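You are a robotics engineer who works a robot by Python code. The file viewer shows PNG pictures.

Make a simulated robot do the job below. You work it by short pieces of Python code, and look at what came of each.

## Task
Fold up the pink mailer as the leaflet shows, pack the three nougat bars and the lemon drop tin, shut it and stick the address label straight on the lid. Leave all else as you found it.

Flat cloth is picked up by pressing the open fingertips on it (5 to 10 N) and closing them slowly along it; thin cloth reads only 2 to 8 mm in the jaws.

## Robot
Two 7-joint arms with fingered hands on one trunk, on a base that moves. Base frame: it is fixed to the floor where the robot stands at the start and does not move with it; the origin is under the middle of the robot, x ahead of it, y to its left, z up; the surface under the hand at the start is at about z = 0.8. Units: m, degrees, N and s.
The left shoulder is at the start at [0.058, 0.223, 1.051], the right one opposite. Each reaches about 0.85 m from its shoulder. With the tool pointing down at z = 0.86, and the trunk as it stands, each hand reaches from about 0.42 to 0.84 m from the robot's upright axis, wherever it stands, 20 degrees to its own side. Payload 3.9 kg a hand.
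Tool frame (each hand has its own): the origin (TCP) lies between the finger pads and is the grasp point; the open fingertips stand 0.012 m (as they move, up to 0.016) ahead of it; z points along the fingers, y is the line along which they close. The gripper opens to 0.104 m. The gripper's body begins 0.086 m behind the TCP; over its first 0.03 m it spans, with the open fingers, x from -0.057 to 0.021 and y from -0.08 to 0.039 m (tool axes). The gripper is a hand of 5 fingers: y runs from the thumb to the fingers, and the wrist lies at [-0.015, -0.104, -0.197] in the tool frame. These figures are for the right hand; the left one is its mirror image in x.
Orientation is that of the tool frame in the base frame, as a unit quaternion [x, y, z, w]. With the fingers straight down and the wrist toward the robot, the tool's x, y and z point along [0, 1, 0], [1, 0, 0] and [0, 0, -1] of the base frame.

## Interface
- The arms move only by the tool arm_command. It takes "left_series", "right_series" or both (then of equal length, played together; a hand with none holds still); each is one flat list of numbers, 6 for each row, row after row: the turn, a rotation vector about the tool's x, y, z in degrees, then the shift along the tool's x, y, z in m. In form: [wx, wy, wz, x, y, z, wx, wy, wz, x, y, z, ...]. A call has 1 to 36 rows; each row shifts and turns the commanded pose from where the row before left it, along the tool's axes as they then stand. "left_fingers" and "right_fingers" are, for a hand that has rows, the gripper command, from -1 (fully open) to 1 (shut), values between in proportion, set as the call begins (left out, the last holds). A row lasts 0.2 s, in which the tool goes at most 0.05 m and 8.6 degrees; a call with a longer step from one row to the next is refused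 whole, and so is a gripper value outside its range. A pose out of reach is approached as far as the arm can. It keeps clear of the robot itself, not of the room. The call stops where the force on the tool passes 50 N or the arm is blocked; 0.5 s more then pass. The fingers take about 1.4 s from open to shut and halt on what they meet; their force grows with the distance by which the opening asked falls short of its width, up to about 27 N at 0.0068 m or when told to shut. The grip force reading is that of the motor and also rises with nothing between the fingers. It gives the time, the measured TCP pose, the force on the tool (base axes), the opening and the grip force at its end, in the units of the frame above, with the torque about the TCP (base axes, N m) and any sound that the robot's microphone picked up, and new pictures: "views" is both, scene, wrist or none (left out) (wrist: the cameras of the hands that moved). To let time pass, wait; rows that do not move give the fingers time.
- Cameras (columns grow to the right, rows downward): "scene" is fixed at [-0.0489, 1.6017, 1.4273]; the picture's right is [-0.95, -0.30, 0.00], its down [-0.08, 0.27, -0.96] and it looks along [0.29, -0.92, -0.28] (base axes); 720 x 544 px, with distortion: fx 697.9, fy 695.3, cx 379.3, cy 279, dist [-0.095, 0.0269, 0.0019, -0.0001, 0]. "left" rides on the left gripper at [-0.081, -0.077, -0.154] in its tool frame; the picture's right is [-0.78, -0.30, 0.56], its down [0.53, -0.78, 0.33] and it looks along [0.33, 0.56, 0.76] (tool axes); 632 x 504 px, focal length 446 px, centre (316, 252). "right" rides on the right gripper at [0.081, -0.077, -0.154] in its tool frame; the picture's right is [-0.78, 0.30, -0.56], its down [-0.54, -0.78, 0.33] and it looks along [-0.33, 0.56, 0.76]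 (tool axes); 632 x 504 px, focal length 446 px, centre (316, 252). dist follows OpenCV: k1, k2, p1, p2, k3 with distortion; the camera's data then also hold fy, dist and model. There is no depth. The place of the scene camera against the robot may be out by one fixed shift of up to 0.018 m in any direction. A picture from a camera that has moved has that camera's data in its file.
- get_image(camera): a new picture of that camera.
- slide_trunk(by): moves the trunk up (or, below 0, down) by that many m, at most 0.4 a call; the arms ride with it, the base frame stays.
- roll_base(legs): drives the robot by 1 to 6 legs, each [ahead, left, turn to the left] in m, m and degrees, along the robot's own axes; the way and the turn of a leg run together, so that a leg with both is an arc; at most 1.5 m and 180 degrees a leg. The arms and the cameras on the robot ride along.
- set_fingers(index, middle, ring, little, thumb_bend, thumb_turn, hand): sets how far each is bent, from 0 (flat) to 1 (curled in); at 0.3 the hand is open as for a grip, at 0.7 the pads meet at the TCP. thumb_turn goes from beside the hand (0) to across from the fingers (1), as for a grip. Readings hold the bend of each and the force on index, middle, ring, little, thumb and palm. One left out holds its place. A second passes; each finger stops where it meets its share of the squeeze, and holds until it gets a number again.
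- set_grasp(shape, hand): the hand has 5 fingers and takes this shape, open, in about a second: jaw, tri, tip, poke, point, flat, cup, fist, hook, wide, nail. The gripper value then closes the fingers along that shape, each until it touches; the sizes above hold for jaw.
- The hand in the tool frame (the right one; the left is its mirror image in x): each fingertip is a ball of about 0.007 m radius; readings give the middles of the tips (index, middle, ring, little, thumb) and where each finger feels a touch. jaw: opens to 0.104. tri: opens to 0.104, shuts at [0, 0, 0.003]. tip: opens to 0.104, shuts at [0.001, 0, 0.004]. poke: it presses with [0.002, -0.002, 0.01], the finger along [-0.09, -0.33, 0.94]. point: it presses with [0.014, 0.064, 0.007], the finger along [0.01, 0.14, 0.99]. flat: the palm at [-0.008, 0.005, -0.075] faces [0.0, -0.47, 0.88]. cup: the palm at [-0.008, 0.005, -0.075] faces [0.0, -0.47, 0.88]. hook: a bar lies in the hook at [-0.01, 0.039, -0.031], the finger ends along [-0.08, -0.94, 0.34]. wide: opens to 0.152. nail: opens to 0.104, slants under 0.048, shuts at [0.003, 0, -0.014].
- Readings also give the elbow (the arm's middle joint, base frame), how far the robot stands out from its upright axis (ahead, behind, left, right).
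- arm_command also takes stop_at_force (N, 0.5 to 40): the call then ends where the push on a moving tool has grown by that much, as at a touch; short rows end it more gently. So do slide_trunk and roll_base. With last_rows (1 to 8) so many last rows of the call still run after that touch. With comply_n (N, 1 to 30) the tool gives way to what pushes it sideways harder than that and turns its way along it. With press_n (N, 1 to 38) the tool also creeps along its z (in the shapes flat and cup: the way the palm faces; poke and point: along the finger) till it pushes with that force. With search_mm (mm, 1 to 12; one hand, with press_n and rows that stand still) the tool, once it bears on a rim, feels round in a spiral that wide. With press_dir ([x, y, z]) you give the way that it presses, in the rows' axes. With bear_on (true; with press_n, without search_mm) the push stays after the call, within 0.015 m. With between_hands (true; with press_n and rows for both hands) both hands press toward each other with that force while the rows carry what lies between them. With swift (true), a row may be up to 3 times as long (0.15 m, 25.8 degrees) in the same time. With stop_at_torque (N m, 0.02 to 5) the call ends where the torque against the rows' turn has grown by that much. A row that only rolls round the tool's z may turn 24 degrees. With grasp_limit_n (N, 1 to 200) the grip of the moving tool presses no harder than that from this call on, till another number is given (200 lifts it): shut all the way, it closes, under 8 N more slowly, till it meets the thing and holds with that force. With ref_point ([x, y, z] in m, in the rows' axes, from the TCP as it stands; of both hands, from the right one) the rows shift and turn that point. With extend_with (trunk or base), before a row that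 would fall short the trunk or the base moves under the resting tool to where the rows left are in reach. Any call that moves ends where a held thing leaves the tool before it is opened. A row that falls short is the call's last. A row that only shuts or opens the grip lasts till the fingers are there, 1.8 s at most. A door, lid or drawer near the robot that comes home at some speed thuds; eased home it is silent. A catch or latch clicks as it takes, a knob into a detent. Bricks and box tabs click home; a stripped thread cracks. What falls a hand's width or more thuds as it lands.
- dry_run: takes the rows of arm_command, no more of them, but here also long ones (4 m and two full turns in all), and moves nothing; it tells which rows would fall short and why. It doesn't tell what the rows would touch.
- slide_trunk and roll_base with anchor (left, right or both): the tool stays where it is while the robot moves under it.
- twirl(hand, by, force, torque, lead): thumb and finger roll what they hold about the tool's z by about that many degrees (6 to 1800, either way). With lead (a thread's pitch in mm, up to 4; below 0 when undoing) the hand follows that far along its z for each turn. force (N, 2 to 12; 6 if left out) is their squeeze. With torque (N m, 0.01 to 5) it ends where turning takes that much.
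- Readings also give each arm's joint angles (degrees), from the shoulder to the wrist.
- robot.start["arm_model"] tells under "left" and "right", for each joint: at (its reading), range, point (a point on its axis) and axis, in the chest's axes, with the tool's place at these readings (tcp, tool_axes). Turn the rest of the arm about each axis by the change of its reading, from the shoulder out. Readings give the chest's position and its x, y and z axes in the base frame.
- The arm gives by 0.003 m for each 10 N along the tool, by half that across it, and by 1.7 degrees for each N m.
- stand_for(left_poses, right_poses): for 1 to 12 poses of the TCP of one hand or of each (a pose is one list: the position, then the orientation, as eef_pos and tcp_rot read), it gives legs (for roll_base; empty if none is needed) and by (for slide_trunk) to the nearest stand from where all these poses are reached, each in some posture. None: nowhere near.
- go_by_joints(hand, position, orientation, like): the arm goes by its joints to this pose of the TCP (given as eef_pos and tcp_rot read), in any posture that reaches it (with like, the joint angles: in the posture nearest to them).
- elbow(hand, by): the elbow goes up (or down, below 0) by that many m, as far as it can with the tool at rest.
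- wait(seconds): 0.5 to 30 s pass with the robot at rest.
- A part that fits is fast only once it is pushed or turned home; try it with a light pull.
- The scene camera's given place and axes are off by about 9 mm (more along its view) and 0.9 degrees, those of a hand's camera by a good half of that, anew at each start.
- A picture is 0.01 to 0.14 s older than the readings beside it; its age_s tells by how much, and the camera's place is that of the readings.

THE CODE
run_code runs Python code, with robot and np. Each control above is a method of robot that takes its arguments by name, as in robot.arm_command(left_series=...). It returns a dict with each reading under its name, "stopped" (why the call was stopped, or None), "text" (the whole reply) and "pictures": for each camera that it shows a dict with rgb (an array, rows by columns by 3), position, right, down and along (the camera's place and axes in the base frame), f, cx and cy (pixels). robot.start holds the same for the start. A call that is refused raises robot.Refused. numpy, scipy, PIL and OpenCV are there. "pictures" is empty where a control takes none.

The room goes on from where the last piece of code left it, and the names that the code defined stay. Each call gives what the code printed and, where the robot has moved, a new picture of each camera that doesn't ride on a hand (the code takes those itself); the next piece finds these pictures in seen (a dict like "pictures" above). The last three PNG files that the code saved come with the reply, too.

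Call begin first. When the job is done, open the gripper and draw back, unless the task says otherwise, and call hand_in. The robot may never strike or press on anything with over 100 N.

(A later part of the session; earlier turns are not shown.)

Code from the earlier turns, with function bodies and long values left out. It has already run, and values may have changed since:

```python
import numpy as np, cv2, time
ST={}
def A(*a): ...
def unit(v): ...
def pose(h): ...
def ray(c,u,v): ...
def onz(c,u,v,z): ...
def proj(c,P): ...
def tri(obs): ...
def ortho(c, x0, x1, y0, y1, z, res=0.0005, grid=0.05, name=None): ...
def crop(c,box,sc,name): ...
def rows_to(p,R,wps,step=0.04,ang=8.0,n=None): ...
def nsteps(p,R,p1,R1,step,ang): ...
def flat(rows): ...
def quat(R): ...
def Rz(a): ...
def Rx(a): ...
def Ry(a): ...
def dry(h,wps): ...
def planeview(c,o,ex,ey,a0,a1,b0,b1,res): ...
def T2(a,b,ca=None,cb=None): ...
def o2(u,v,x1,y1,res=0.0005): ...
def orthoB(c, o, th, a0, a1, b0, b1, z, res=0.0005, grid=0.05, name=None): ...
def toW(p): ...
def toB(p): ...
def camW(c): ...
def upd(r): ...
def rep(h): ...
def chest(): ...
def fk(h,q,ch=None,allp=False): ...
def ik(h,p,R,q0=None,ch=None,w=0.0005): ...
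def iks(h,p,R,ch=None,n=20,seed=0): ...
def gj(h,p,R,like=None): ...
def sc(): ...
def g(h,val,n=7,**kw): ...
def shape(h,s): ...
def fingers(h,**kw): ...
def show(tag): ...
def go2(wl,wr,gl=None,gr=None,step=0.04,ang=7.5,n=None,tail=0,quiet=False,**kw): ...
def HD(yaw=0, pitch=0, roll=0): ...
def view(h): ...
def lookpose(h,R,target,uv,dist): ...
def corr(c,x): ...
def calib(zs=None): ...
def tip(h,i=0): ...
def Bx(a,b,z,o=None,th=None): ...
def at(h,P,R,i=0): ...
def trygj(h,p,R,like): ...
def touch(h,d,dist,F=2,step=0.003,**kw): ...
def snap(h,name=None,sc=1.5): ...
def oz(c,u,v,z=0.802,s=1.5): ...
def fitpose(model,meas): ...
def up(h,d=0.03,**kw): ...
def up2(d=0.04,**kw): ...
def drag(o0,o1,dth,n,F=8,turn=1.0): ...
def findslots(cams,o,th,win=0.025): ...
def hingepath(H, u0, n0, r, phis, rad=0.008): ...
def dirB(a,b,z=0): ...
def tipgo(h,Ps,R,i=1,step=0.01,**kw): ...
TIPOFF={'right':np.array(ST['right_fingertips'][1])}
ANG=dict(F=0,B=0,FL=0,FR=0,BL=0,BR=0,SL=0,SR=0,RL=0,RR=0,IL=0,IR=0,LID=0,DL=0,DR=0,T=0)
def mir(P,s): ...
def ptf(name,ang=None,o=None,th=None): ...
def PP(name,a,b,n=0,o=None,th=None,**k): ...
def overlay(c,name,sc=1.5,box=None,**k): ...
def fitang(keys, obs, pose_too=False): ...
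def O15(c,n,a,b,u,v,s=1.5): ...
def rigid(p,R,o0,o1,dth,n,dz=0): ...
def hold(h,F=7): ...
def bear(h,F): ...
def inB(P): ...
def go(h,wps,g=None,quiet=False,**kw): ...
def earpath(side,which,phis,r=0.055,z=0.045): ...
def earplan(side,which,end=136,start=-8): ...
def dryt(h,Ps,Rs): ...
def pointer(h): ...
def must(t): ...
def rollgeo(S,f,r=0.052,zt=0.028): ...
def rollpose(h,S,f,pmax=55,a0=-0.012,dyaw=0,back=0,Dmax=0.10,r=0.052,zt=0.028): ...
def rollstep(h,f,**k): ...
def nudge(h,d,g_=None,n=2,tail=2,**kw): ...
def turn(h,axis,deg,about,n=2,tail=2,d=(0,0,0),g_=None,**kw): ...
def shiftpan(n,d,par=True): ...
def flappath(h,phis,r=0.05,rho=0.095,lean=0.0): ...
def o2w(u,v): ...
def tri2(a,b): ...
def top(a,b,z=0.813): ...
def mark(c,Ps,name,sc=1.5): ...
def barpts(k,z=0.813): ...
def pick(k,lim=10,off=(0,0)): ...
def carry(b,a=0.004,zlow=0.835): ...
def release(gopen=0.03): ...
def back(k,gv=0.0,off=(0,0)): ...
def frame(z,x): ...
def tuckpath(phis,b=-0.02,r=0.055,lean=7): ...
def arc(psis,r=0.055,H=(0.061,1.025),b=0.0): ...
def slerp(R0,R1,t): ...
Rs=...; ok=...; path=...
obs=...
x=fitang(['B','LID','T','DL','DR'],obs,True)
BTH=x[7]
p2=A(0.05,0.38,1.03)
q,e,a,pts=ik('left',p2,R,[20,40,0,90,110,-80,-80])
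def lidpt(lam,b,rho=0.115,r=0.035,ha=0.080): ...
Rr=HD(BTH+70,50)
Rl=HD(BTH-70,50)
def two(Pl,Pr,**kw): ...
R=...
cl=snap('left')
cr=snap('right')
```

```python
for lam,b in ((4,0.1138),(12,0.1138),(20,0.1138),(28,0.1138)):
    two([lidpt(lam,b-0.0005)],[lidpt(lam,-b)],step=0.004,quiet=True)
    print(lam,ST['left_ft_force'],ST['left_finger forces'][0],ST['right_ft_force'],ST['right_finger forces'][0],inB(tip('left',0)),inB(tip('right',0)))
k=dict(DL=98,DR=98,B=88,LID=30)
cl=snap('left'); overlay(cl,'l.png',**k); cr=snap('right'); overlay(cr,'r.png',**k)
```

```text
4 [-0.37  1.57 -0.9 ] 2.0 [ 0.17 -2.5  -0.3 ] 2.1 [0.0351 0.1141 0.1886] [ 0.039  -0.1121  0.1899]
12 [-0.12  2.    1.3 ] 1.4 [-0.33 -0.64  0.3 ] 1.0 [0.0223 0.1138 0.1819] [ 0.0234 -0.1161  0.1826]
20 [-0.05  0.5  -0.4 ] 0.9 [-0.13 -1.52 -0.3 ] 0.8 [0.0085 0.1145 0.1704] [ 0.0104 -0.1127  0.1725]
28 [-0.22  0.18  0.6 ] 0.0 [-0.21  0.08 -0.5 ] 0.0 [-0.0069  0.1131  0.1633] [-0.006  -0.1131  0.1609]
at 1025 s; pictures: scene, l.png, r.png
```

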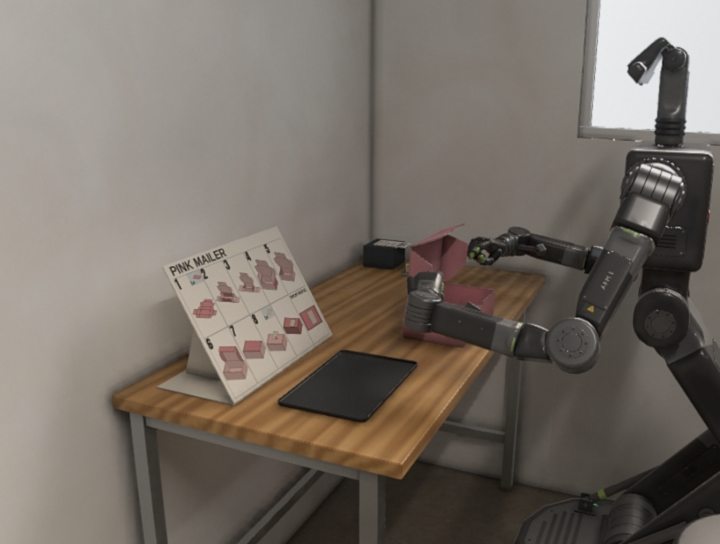

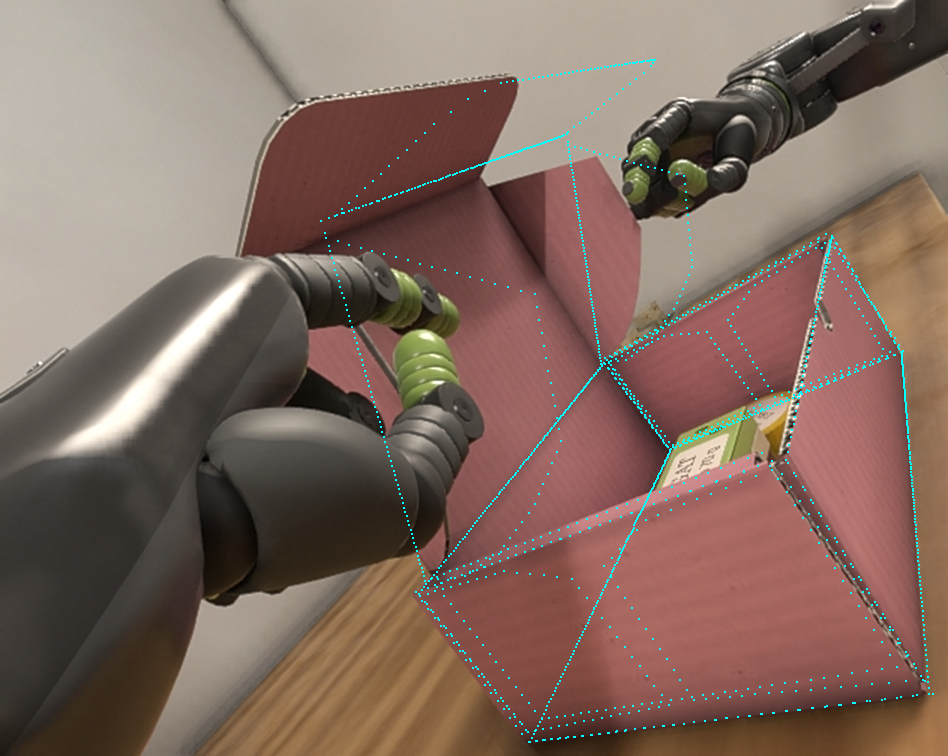

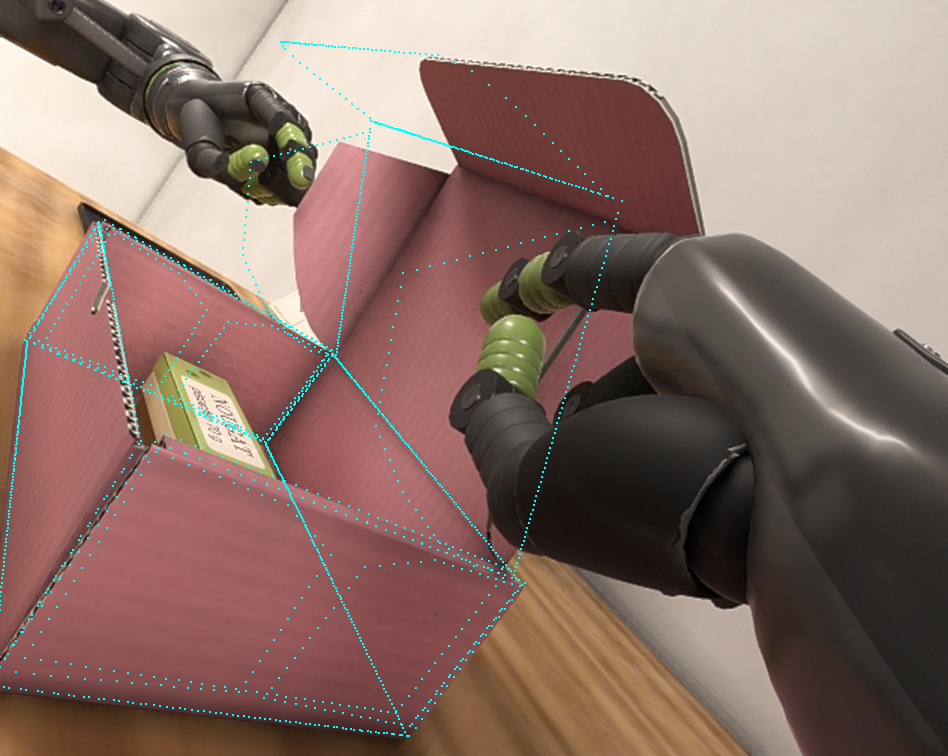

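```python
two([Bx(-0.025,0.114,0.962),Bx(-0.03,0.24,0.98)],[Bx(-0.025,-0.114,0.962),Bx(-0.03,-0.24,0.98)],step=0.015)
shape('left','tri'); shape('right','tri')
def corner(h,lam,out=0.0,dn=0.0,gam=30,rho=0.112,r=0.040,bt=0.1145,ha=0.080):
    s=1 if h=='left' else -1; l=np.radians(lam); ga=np.radians(gam)
    u=dirB(0,-s,0); n=dirB(np.cos(l),0,np.sin(l)); e=dirB(-np.sin(l),0,np.cos(l))
    z=np.cos(ga)*u-np.sin(ga)*n; y=np.sin(ga)*u+np.cos(ga)*n; D=(r+0.0085)/np.cos(ga)
    Th=Bx(ha,s*(bt+out),0.877)+rho*e+(dn-r)*n
    return Th+y*D/2-z*0.003,np.column_stack([np.cross(y,z),y,z])
GV=(0.0335-0.0485/np.cos(np.radians(30))/2)/0.0255; print(GV)
for h in ('left','right'):
    w=[corner(h,4,0.08,0.005),corner(h,4,0,0.003)]+[corner(h,l) for l in (20,40,62)]
    print(dry(h,w).split('\n')[0])
    q=ST[h+'_joint angles']
    for p,R in w:
        q,e,a,pts=ik(h,p,R,q); print(q.round(0),round(e,4),pts[3],pts[5])
```

```text
left p [0.11   0.2385 0.9321] z [ 0.24 -0.73 -0.64] y [ 0.2  -0.61  0.77] F [-0.08 -0.21 -0.4 ] gap 0.0 ff [0.0, 0.0, 0.1, 0.0, 0.0, 0.0] elb [-0.24  0.38  0.97] stop: None
right p [ 0.0918 -0.3258  0.9318] z [ 0.29  0.71 -0.64] y [0.24 0.59 0.77] F [-0.   -0.91 -0.4 ] gap 0.0961 ff [0.0, 0.1, 0.1, 0.0, 0.0, 0.0] elb [-0.27 -0.47  0.96] stop: None
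0.21562791938443743
every row is in reach
[ 54.  22. -17.  28. 116. -97. -14.] 0.0 [-0.0726  0.2893  1.0414] [0.2143 0.3595 0.9737]
[ 47.  17. -18.  45. 115. -86.  -6.] 0.0 [-0.0915  0.2662  1.0034] [0.2098 0.2796 0.9736]
[ 39.  19. -14.  56. 115. -85. -18.] 0.0 [-0.1221  0.2744  0.976 ] [0.1807 0.2805 0.9661]
[ 32.  19. -11.  63. 116. -86. -38.] 0.0 [-0.1503  0.2747  0.9538] [0.1526 0.2814 0.9474]
[ 28.  17.  -8.  64. 115. -90. -62.] 0.0 [-0.1709  0.2689  0.9384] [0.1311 0.2821 0.9172]
every row is in reach
[ 44.  25. -14.  46. 119. -88.  -6.] 0.0 [-0.1096 -0.4061  1.0034] [ 0.1884 -0.4523  0.9737]
[ 40.  20. -17.  55. 116. -79.  -2.] 0.0 [-0.1139 -0.3761  0.9828] [ 0.189  -0.3723  0.9735]
[ 34.  20. -13.  65. 116. -78. -16.] 0.0 [-0.1429 -0.3806  0.9606] [ 0.1599 -0.3714  0.9661]
[ 27.  19. -10.  71. 116. -80. -36.] 0.0 [-0.171  -0.3777  0.9409] [ 0.1318 -0.3705  0.9474]
[ 23.  18.  -7.  71. 115. -84. -61.] 0.0 [-0.1925 -0.3691  0.9265] [ 0.1103 -0.3698  0.9172]
at 1031 s; pictures: scene
```

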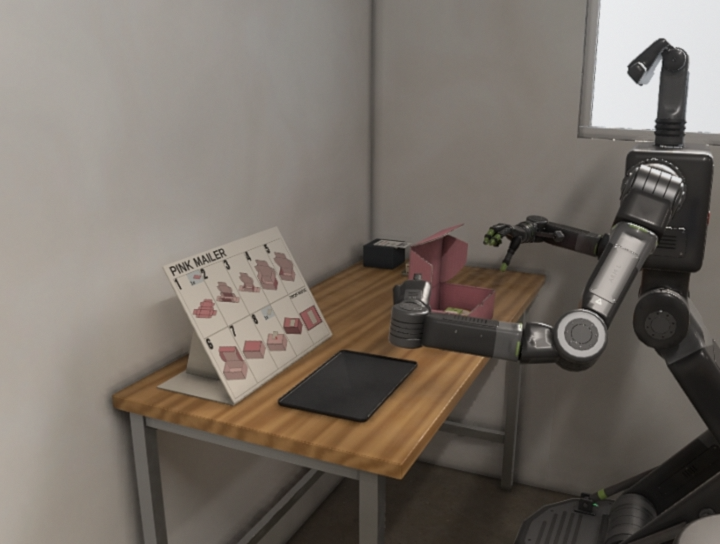

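```python
go2([corner('left',4,0.075,0.005)],[corner('right',4,0.075,0.005)],gl=GV,gr=GV,step=0.02,ang=6,tail=3)
for h in ('left','right'): print([inB(tip(h,i)) for i in (0,1,4)],ST[h+'_joint angles'])
cl=snap('left'); overlay(cl,'l.png'); cr=snap('right'); overlay(cr,'r.png')
```

```text
left p [0.1974 0.1306 0.9903] z [-0.53 -0.85 -0.04] y [ 0.85 -0.53  0.05] F [ 1.21 -0.07 -0.3 ] gap 0.0411 ff [0.1, 0.1, 0.0, 0.1, 0.1, 0.0] elb [-0.08  0.3   1.04] stop: None
right p [ 0.1858 -0.2228  0.989 ] z [-0.47  0.88 -0.04] y [0.88 0.47 0.06] F [ 0.85 -0.41 -0.1 ] gap 0.041 ff [0.1, 0.0, 0.0, 0.0, 0.0, 0.0] elb [-0.12 -0.42  1.01] stop: None
[array([0.083 , 0.1598, 0.1993]), array([0.0852, 0.1597, 0.1821]), array([0.0375, 0.1883, 0.1881])] [52.6, 23.4, -21.9, 32.4, 121.3, -94.0, -12.2]
[array([ 0.0834, -0.1593,  0.1973]), array([ 0.0839, -0.16  ,  0.1812]), array([ 0.037 , -0.1878,  0.186 ])] [42.8, 27.6, -20.5, 50.3, 124.3, -84.2, -6.1]
at 1037 s; pictures: scene, l.png, r.png
```

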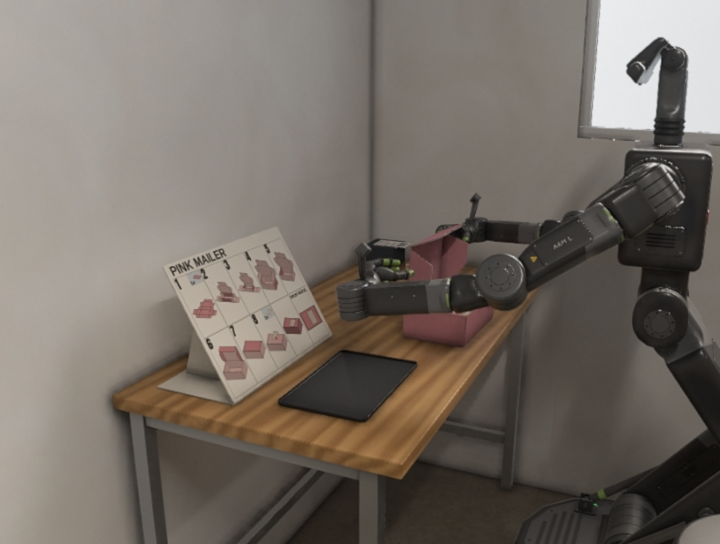

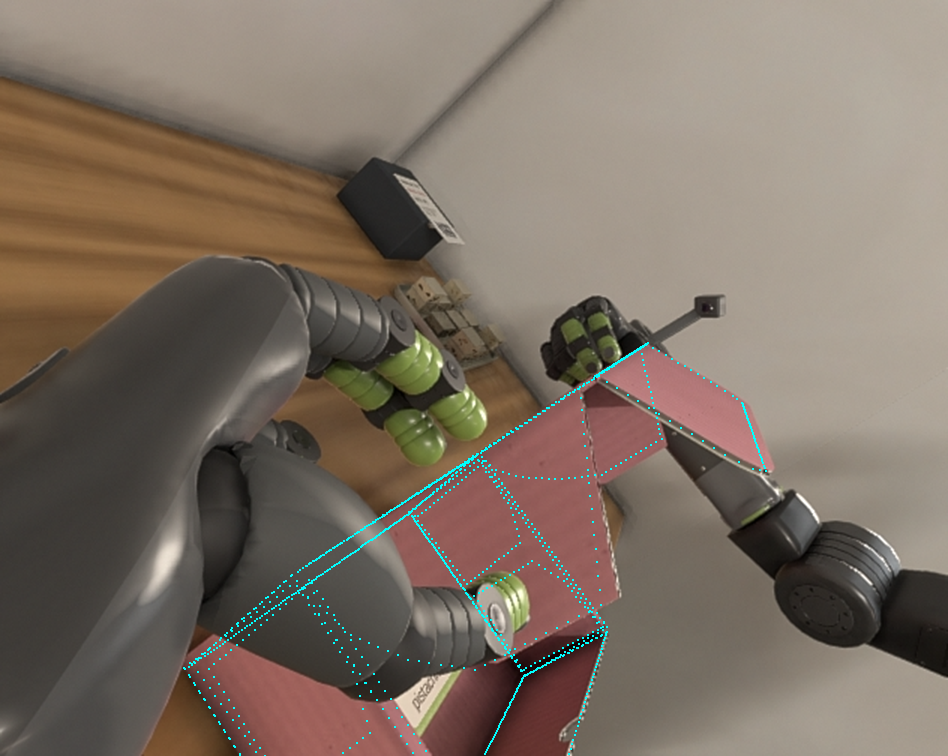

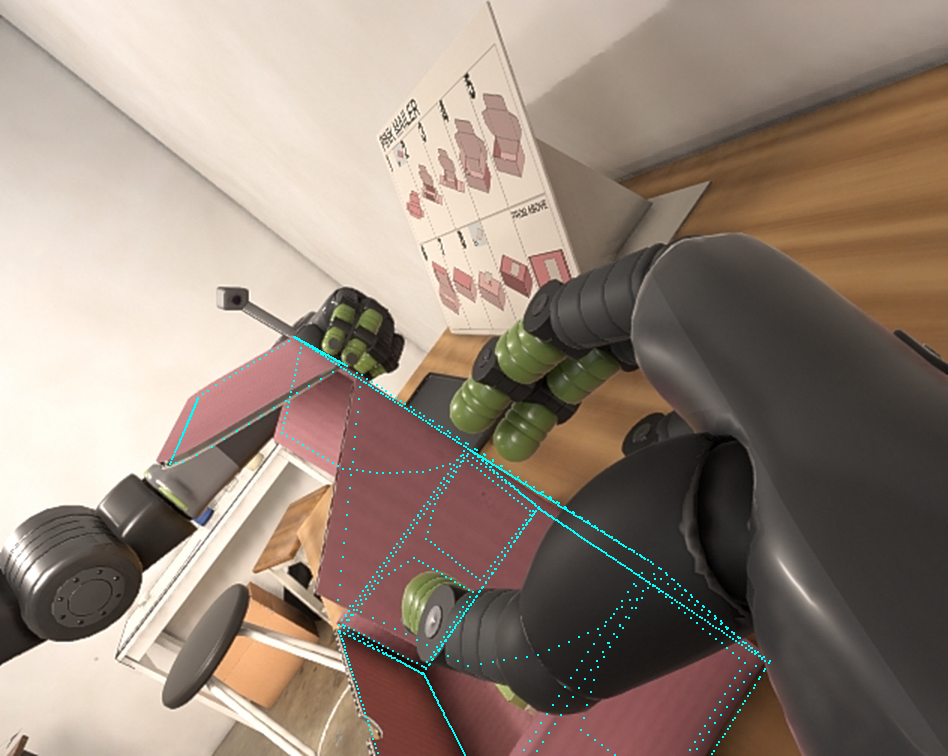

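```python
def st2(tag):
    print(tag,'L',ST['left_ft_force'],np.array(ST['left_finger forces'])[[0,1,4]],'R',ST['right_ft_force'],np.array(ST['right_finger forces'])[[0,1,4]],'th',inB(tip('left',4)),inB(tip('right',4)), [l for l in ST['text'].split('\n') if 'heard' in l])
def both(lam,out=0,dn=0,**k):
    r=go2([corner('left',lam,out,dn,**k)],[corner('right',lam,out,dn,**k)],step=0.005,ang=2.5,quiet=True,tail=1); st2((lam,out,r['stopped']))
both(4,0.05,0.008); both(4,0.02,0.007); both(4,0.008,0.005); both(4,0.0005,0.003)
for lam in (12,20,28): both(lam,0.0005)
k=dict(DL=98,DR=98,B=89,LID=29)
cl=snap('left'); overlay(cl,'l.png',**k); cr=snap('right'); overlay(cr,'r.png',**k)
```

```text
(4, 0.05, None) L [0.77 0.29 0.8 ] [0.1 0.  0.1] R [ 0.53 -0.24  0.2 ] [0.1 0.  0. ] th [0.0407 0.1659 0.1838] [ 0.0408 -0.1646  0.1853] []
(4, 0.02, None) L [-0.51  0.04 -0.3 ] [0.1 0.  0. ] R [-0.52  0.14 -1.1 ] [0. 0. 0.] th [0.0395 0.1339 0.1868] [ 0.039  -0.1339  0.1836] []
(4, 0.008, None) L [-1.09  0.79 -0.4 ] [0.  0.  0.7] R [-0.44 -0.55 -0.1 ] [0.1 0.  0.7] th [0.0365 0.124  0.1858] [ 0.0357 -0.1235  0.1857] []
(4, 0.0005, None) L [0.26 1.34 1.3 ] [0.  0.  1.7] R [-0.   -2.72  0.2 ] [0.  0.  1.3] th [0.0365 0.115  0.1846] [ 0.0357 -0.1152  0.1846] []
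(12, 0.0005, None) L [1.33 0.75 0.5 ] [0.  0.1 1.1] R [ 1.07 -1.49  0.7 ] [0.  0.  1.5] th [0.0155 0.1148 0.176 ] [ 0.0181 -0.1156  0.1756] []
(20, 0.0005, None) L [1.14 1.53 1.4 ] [0.8 0.2 1.5] R [ 1.05 -1.29  0.  ] [0.  0.  1.6] th [0.003  0.1141 0.167 ] [ 0.0028 -0.1133  0.1693] []
(28, 0.0005, None) L [1.5  0.97 0.8 ] [1.3 0.5 1.4] R [-0.6  -1.88  0.9 ] [0.  0.  1.4] th [-0.0086  0.1127  0.156 ] [-0.0081 -0.1155  0.1555] []
at 1048 s; pictures: scene, l.png, r.png
```

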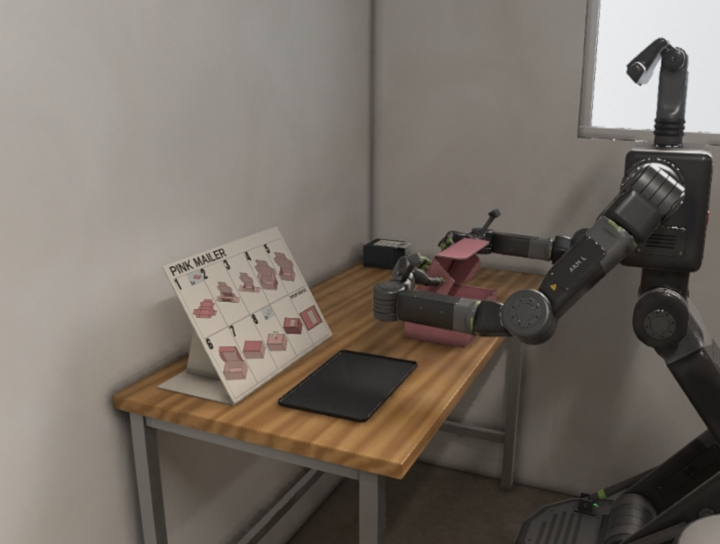

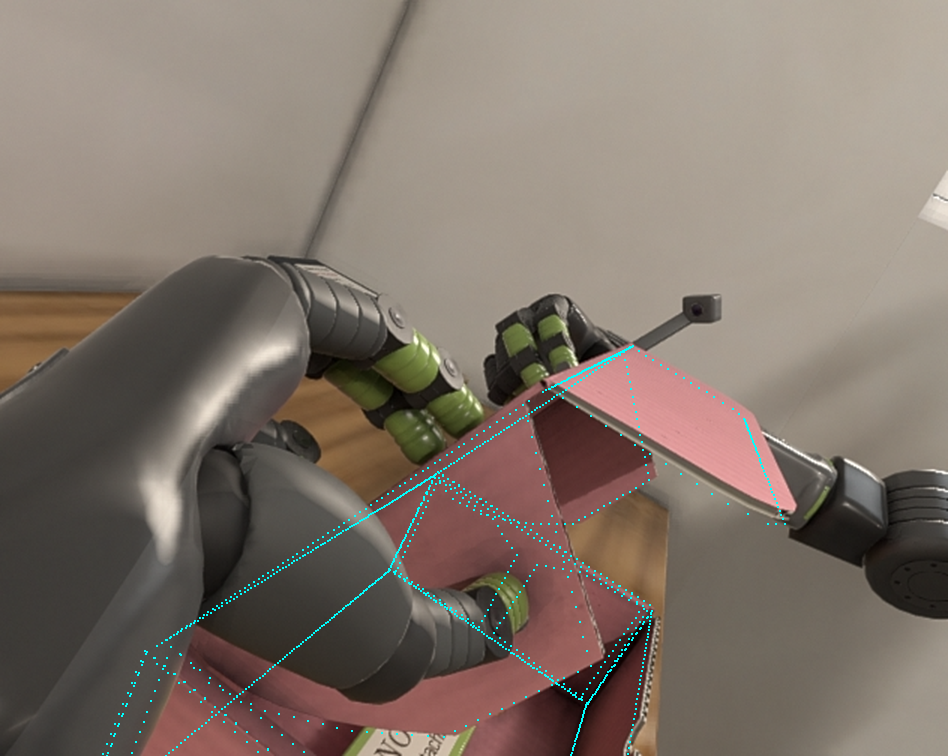

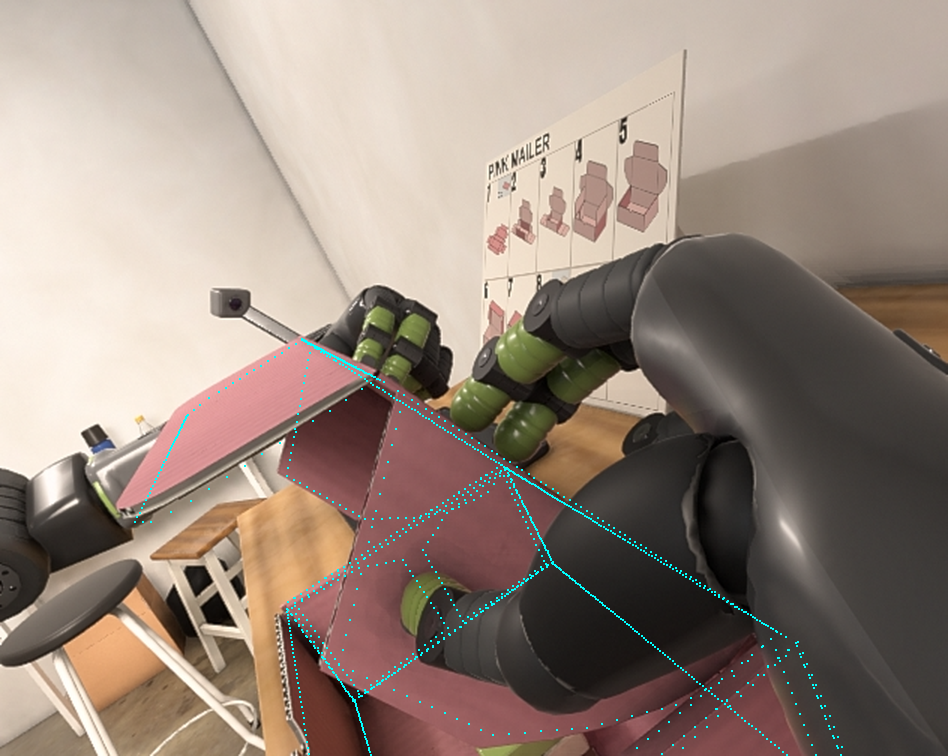

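```python
for lam in (35,42,48): both(lam,0.0005)
k=dict(DL=96,DR=96,B=89,LID=48)
cl=snap('left'); overlay(cl,'l.png',**k); cr=snap('right'); overlay(cr,'r.png',**k)
```

```text
(35, 0.0005, None) L [0.52 0.76 2.5 ] [1.5 0.5 1.5] R [-0.82 -1.7  -0.2 ] [0.1 0.1 1.5] th [-0.0185  0.1137  0.1452] [-0.0159 -0.1159  0.1456] []
(42, 0.0005, None) L [-0.01  1.    0.9 ] [0.9 0.2 1.4] R [ 1.24 -1.17  1.2 ] [0.7 0.5 1. ] th [-0.0245  0.1158  0.1316] [-0.0251 -0.1152  0.1332] []
(48, 0.0005, None) L [0.53 1.57 0.8 ] [0.5 0.4 1.4] R [ 0.51 -0.95  2.2 ] [0.9 0.7 1.1] th [-0.0295  0.1155  0.1222] [-0.0306 -0.1142  0.1204] []
at 1052 s; pictures: scene, l.png, r.png
```

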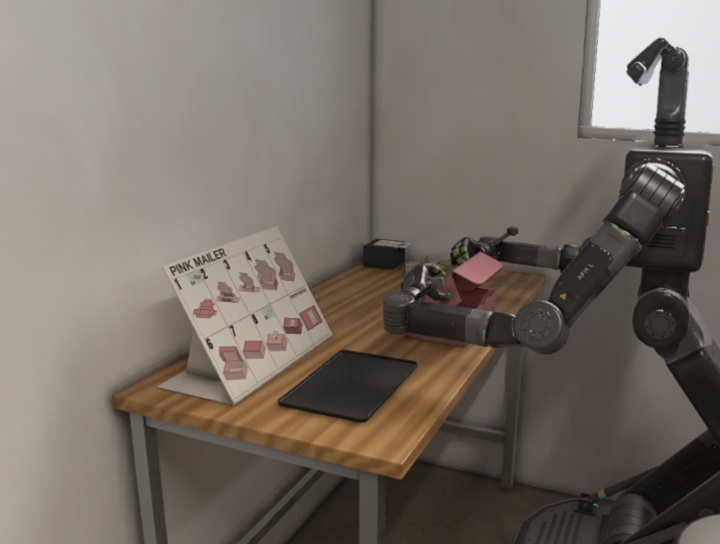

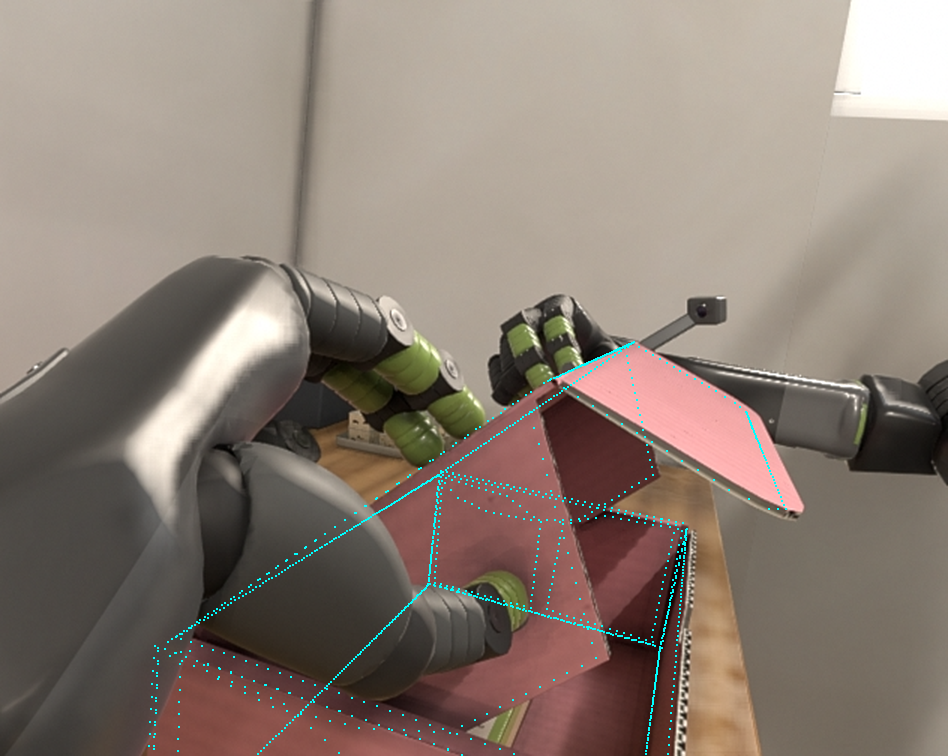

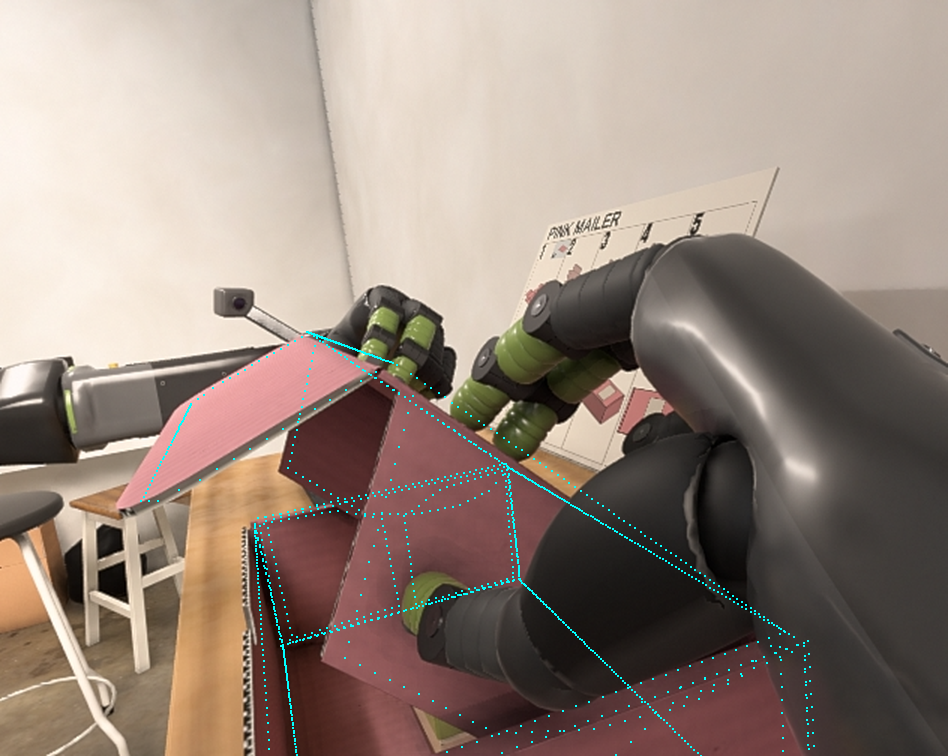

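```python
for lam in (55,62): both(lam,0.001,ha=0.077)
both(62,0.012,ha=0.077)
k=dict(DL=90,DR=90,B=89,LID=62)
cl=snap('left'); overlay(cl,'l.png',**k)
for lam in (55,48,41): both(lam,0.012,ha=0.077)
k=dict(DL=90,DR=90,B=89,LID=45)
cr=snap('right'); overlay(cr,'r.png',**k)
```

```text
(55, 0.001, None) L [1.03 1.62 2.8 ] [0.6 1.1 1.1] R [ 0.22 -1.08  0.6 ] [0.7 1.1 1.8] th [-0.0392  0.1172  0.1065] [-0.0349 -0.1135  0.1099] []
(62, 0.001, None) L [-0.68  2.54  0.9 ] [0.7 0.3 1.4] R [ 1.84 -1.21  0.2 ] [0.1 0.8 1.6] th [-0.0415  0.1154  0.0923] [-0.0409 -0.1142  0.095 ] []
(62, 0.012, 'stopped in row 4 (right hand): the held thing left the tool; the commanded pose is now the measured one') L [-0.01 -0.81  0.8 ] [0.2 0.4 0. ] R [-0.43  1.16 -0.1 ] [0.4 0.  0.1] th [-0.0398  0.1245  0.092 ] [-0.0413 -0.1237  0.093 ] []
(55, 0.012, None) L [ 0.95  0.51 -0.3 ] [0.1 0.  0.1] R [-0.04  0.4  -0.2 ] [0. 0. 0.] th [-0.0384  0.1261  0.1056] [-0.0385 -0.1254  0.1087] []
(48, 0.012, None) L [-0.26  0.57 -0.2 ] [0.  0.  0.1] R [0.54 0.56 0.8 ] [0. 0. 0.] th [-0.0326  0.1261  0.121 ] [-0.034  -0.1268  0.1201] []
(41, 0.012, None) L [ 0.95 -0.4  -0.7 ] [0.  0.1 0.1] R [ 0.33  0.64 -0.5 ] [0.1 0.1 0. ] th [-0.0269  0.1259  0.1335] [-0.0277 -0.1263  0.1356] []
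at 1060 s; pictures: scene, l.png, r.png
```

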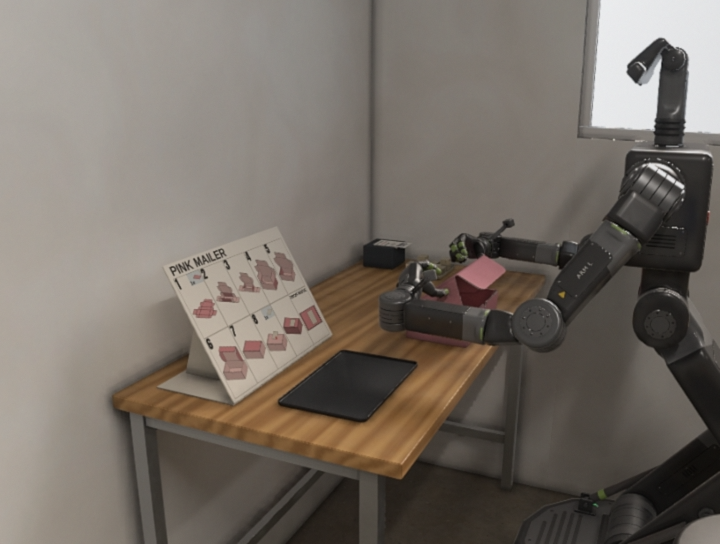

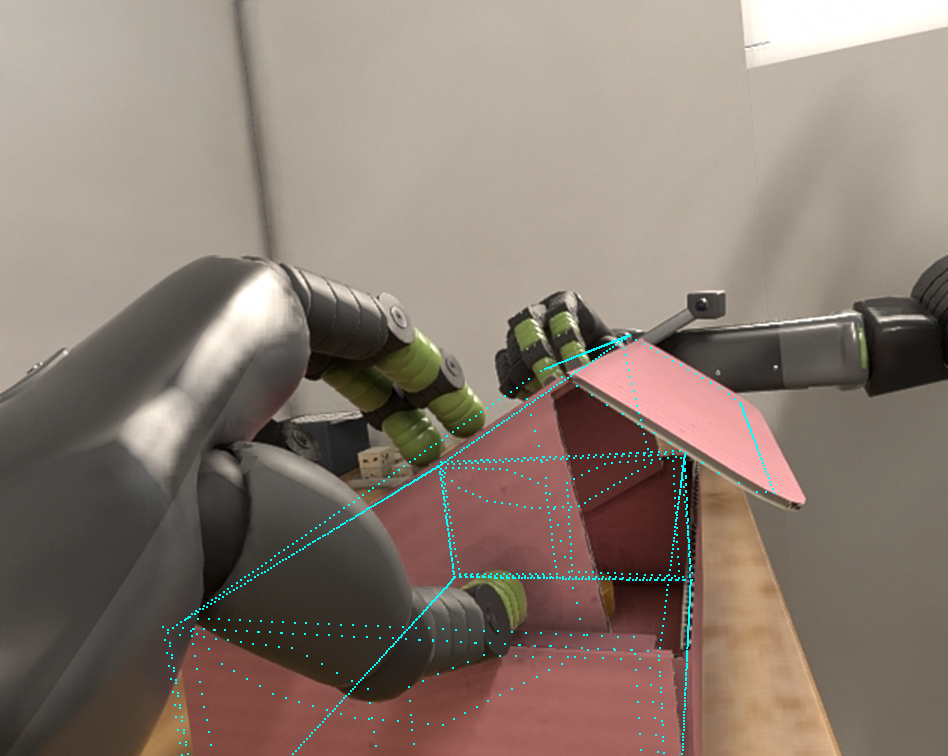

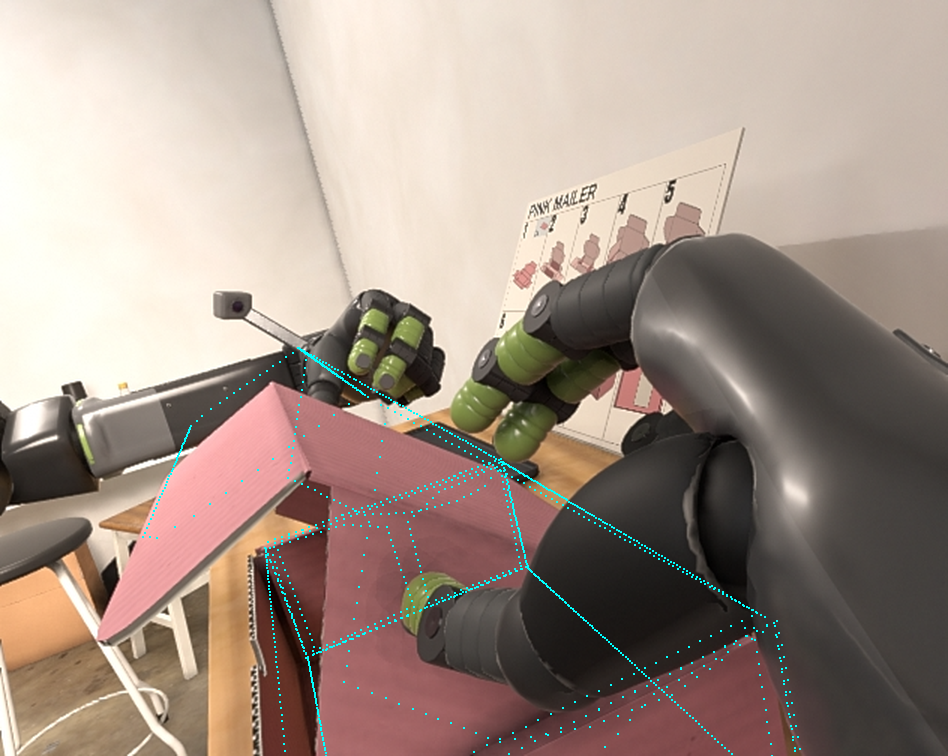

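```python
go2([corner('left',41,0.07,0.0),(Bx(-0.04,0.27,0.95),HD(BTH-70,50))],[corner('right',41,0.07,0.0),(Bx(-0.04,-0.27,0.95),HD(BTH+70,50))],step=0.02,ang=6)
shape('left','point'); shape('right','point'); upd(robot.wait(seconds=1.0))
for h in ('left','right'): TIPOFF[h]=np.array(ST[h+'_fingertips'][0])
ANG.update(DL=90,DR=90,B=89,LID=56)
cl=snap('left'); overlay(cl,'l.png'); cr=snap('right'); overlay(cr,'r.png')
```

```text
left p [0.096  0.2262 0.9513] z [ 0.24 -0.73 -0.64] y [ 0.2  -0.61  0.77] F [ 0.53 -0.24  0.4 ] gap 0.0419 ff [0.1, 0.0, 0.0, 0.0, 0.0, 0.1] elb [-0.25  0.37  0.96] stop: None
right p [ 0.0811 -0.3142  0.9502] z [ 0.28  0.71 -0.64] y [0.23 0.6  0.77] F [ 0.56  0.36 -0.2 ] gap 0.0407 ff [0.0, 0.0, 0.0, 0.0, 0.0, 0.0] elb [-0.28 -0.47  0.96] stop: None
at 1068 s; pictures: scene, l.png, r.png
```

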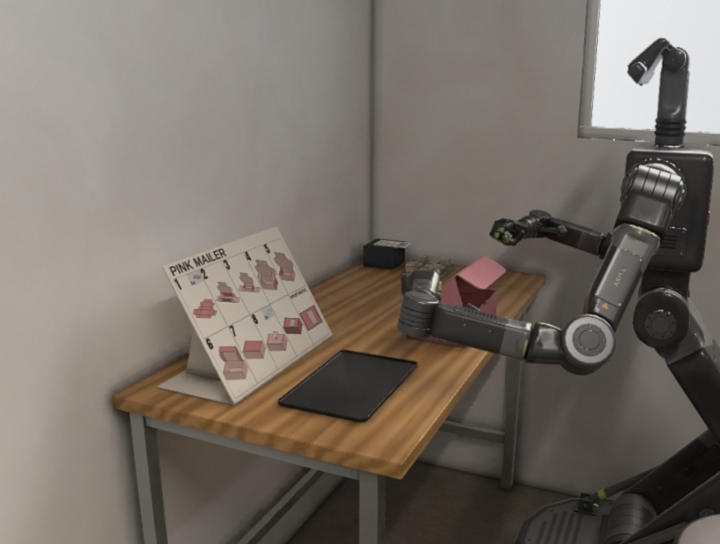

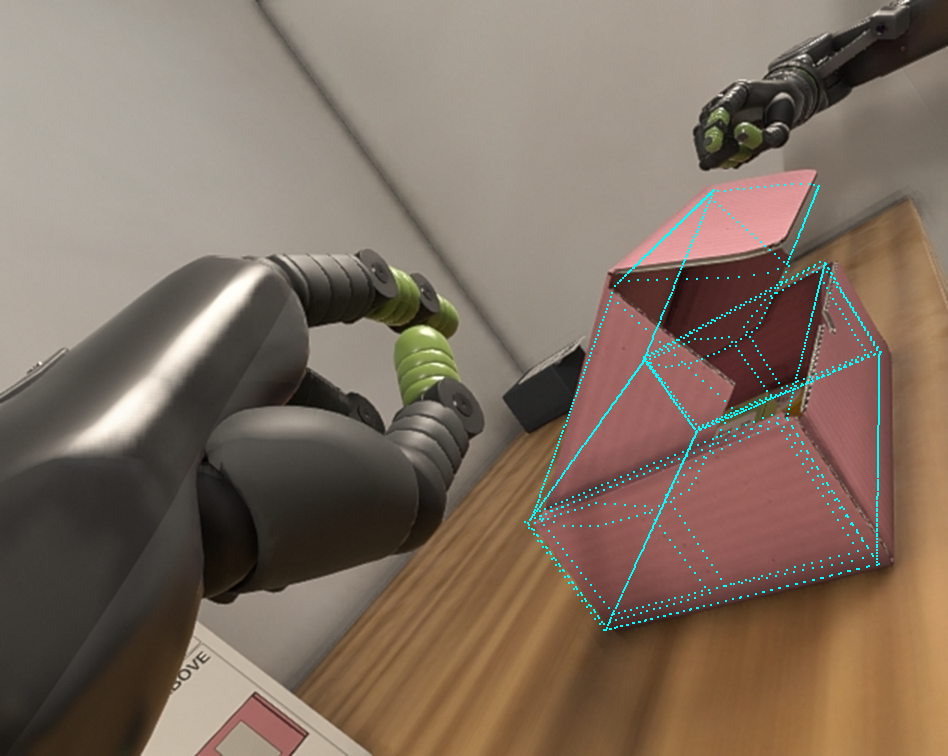

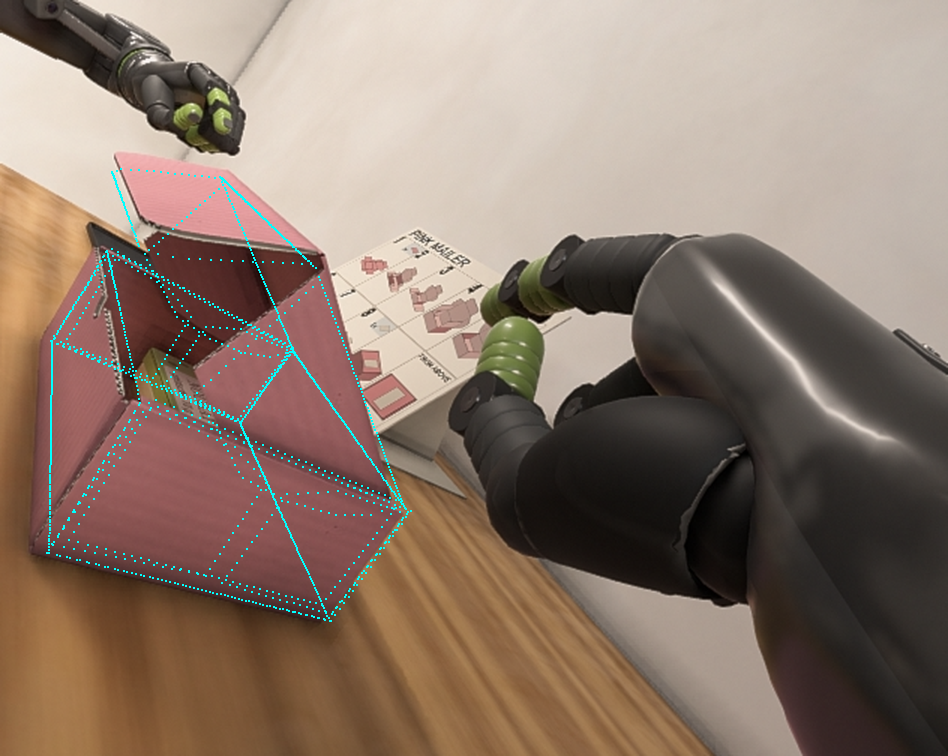

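```python
obs=[O15(cl,'SL',-0.077,0.122,893,563),O15(cl,'SL',0.077,0.122,611,627),O15(cl,'SL',0.077,0.201,535,522),O15(cl,'SL',-0.077,0.201,803,420),O15(cl,'F',-0.153,-0.12,836,265),
 O15(cl,'LID',0.305,0.114,609,273),O15(cl,'LID',0.305,-0.114,713,187),O15(cl,'T',0.374,0.09,786,243),O15(cl,'T',0.374,-0.09,816,175),O15(cl,'DL',0.272,0.183,735,384),
 O15(cr,'SR',-0.077,-0.122,33,553),O15(cr,'SR',0.077,-0.122,324,619),O15(cr,'SR',0.077,-0.201,403,511),O15(cr,'SR',-0.077,-0.201,124,402),O15(cr,'F',-0.153,0.12,98,248),
 O15(cr,'LID',0.305,-0.114,320,254),O15(cr,'T',0.374,-0.09,140,220),O15(cr,'T',0.374,0.09,114,157),O15(cr,'LID',0.305,0.114,225,171)]
x=fitang(['B','F','LID','T'],obs,True)
ANG.update(B=x[0],F=x[1],LID=x[2],T=x[3]); BO=x[4:6]/1000; BTH=x[6]
overlay(cl,'l.png'); overlay(cr,'r.png')
print('crease tri',inB(tri([(cl,609/1.5,273/1.5),(cr,225/1.5,171/1.5)])[0]),inB(tri([(cl,713/1.5,187/1.5),(cr,320/1.5,254/1.5)])[0]))
print('tip tri',inB(tri([(cl,786/1.5,243/1.5),(cr,114/1.5,157/1.5)])[0]),inB(tri([(cl,816/1.5,175/1.5),(cr,140/1.5,220/1.5)])[0]))
print('front top',inB(tri([(cl,803/1.5,418/1.5),(cr,98/1.5,248/1.5)])[0]),inB(tri([(cl,836/1.5,265/1.5),(cr,124/1.5,400/1.5)])[0]))
for n,a in (('LID',0.153),('LID',0.305),('T',0.374),('F',-0.153)): print(n,inB(PP(n,a,0)))
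```

```text
{'B': np.float64(88.9), 'F': np.float64(88.5), 'LID': np.float64(53.1), 'T': np.float64(65.7)} [122.333  -44.0655  -1.8704] res [ 1.5 -2.   1.7  0.6 -0.9 -2.3 -6.4 -5.4 -2.  -4.3  1.3 -0.8 -0.7 -4.2 -1.6 -0.2  0.5 -2.6  0.4  3.8 -2.5 -3.  -1.7 -0.  -0.6 -2.1  5.8 -3.5  0.8 -1.1  0.1
  0.2  1.6  2.4  0.1 -0.5 -1.7 -2.4]
crease tri [-0.0401  0.1113  0.1698] [-0.0412 -0.1105  0.1682]
tip tri [-0.1036  0.0887  0.1376] [-0.1031 -0.0801  0.1374]
front top [-0.0782  0.1213  0.0748] [-0.0776 -0.1153  0.0731]
LID [0.0775 0.     0.077 ]
LID [-0.0424 -0.      0.1705]
T [-0.1034 -0.      0.1383]
F [-0.078 -0.     0.077]
at 1068 s; pictures: l.png, r.png
```

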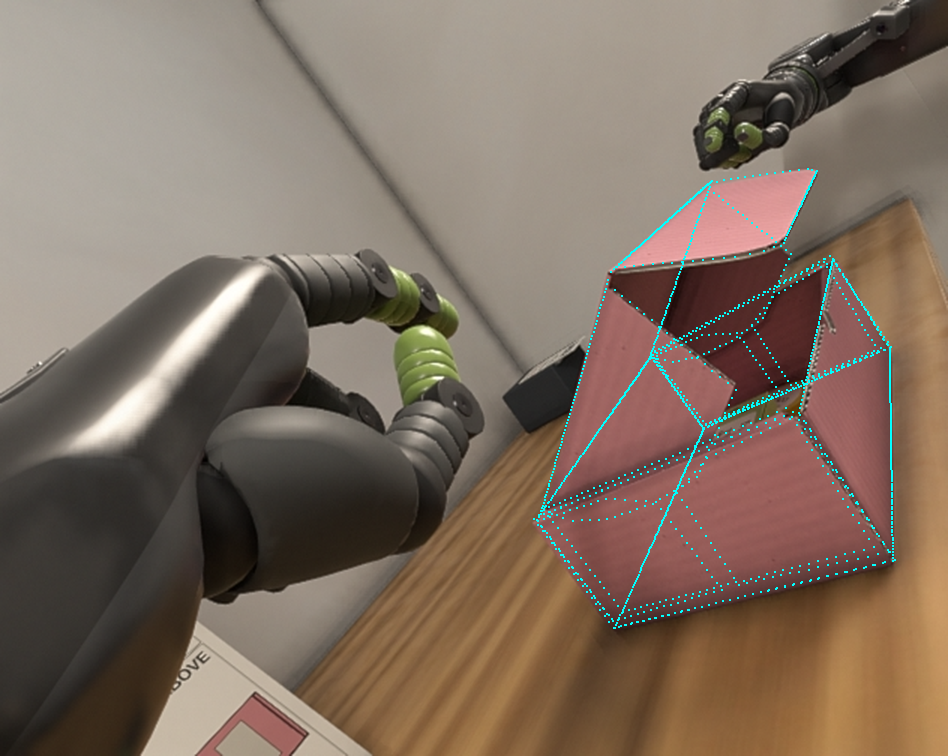

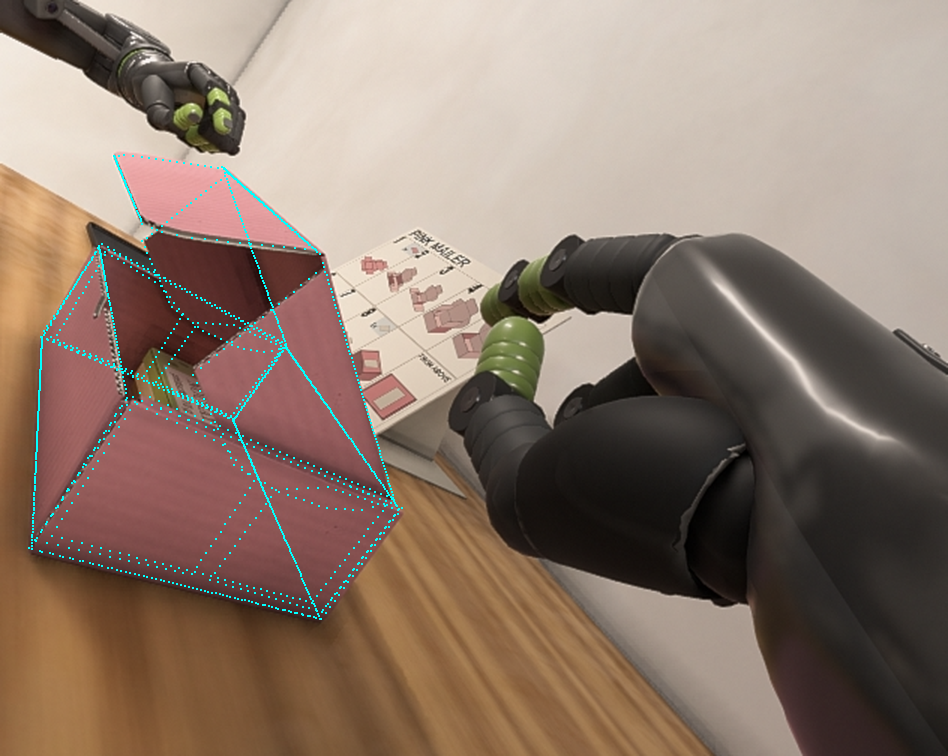

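```python
def tuckhold(beta,T,r=0.046,D=0.060,b=0.0,lift=0.0,da=0.0,H=(0.0775,0.876),yaw=0):
    e=lambda t:A(-np.cos(np.radians(t)),np.sin(np.radians(t))); n=lambda t:A(np.sin(np.radians(t)),np.cos(np.radians(t)))
    C=A(H[0]+da,H[1])+0.152*e(beta); Th=C+r*e(beta-T)+0.0085*n(beta-T)
    ds=np.linspace(0,0.06,601); Fs=C[None]-ds[:,None]*e(beta)+0.0085*n(beta); i=np.argmin(np.abs(np.linalg.norm(Fs-Th,axis=1)-D)); Fg=Fs[i]
    y=unit(Fg-Th); z=A(y[1],-y[0]); M=(Fg+Th)/2-z*(0.003+lift)
    tuckhold.d=ds[i]
    return Bx(M[0],b,M[1]),HD(BTH+yaw,np.degrees(np.arctan2(y[1],y[0])))
seq=[(38,66),(35,78),(32,92),(30,102),(29,109),(25,109),(21,107)]
q=ST['right_joint angles']
for bt in seq:
    p,R=tuckhold(*bt,b=-0.02); q,e,a,pts=ik('right',p,R,q); print(bt,round(tuckhold.d,3),inB(p),np.degrees(np.arcsin(R[2,1])).round(0),q.round(0),round(e,4),pts[3],pts[5])
w=[(Bx(-0.06,-0.17,1.01),HD(BTH+30,20)),tuckhold(38,66,b=-0.02,lift=0.04)]+[tuckhold(*bt,b=-0.02) for bt in seq]
print(dry('right',w))
```

```text
(38, 66) 0.011 [-0.0585 -0.02    0.1645] 14.0 [ 10. -16. -35. 126. -35. -95.  18.] 0.0 [-0.261  -0.1704  0.9057] [-0.0853 -0.0723  1.1324]
(35, 78) 0.012 [-0.0604 -0.02    0.1522] 25.0 [  4.  -9. -41. 127. -41. -81.  27.] 0.0 [-0.2971 -0.2101  0.8896] [-0.1161 -0.0713  1.0892]
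(32, 92) 0.018 [-0.0585 -0.02    0.1392] 34.0 [ -1.  -3. -44. 126. -49. -69.  37.] 0.0 [-0.322  -0.2444  0.8834] [-0.1339 -0.0707  1.0456]
(30, 102) 0.025 [-0.0543 -0.02    0.1304] 37.0 [ -2.  -1. -45. 123. -52. -65.  42.] 0.0 [-0.3281 -0.2556  0.8826] [-0.1353 -0.0707  1.0257]
(29, 109) 0.032 [-0.0496 -0.02    0.1253] 37.0 [ -1.  -1. -44. 122. -52. -64.  42.] 0.0 [-0.3255 -0.2562  0.8826] [-0.1301 -0.0709  1.0215]
(25, 109) 0.032 [-0.0528 -0.02    0.1163] 41.0 [ -3.   2. -45. 120. -58. -59.  49.] 0.0 [-0.3375 -0.2686  0.8823] [-0.1395 -0.0706  0.9982]
(21, 107) 0.029 [-0.0571 -0.02    0.1076] 45.0 [ -5.   4. -47. 118. -66. -56.  58.] 0.0 [-0.3476 -0.2811  0.8829] [-0.1495 -0.0702  0.9729]
every row is in reach
right fingertips at the last pose, as now bent (base frame): [[0.255, -0.062, 0.954], [0.162, -0.071, 0.945], [0.155, -0.086, 0.946], [0.15, -0.097, 0.949], [0.214, -0.052, 0.95]]
at 1068 s; pictures: scene
```

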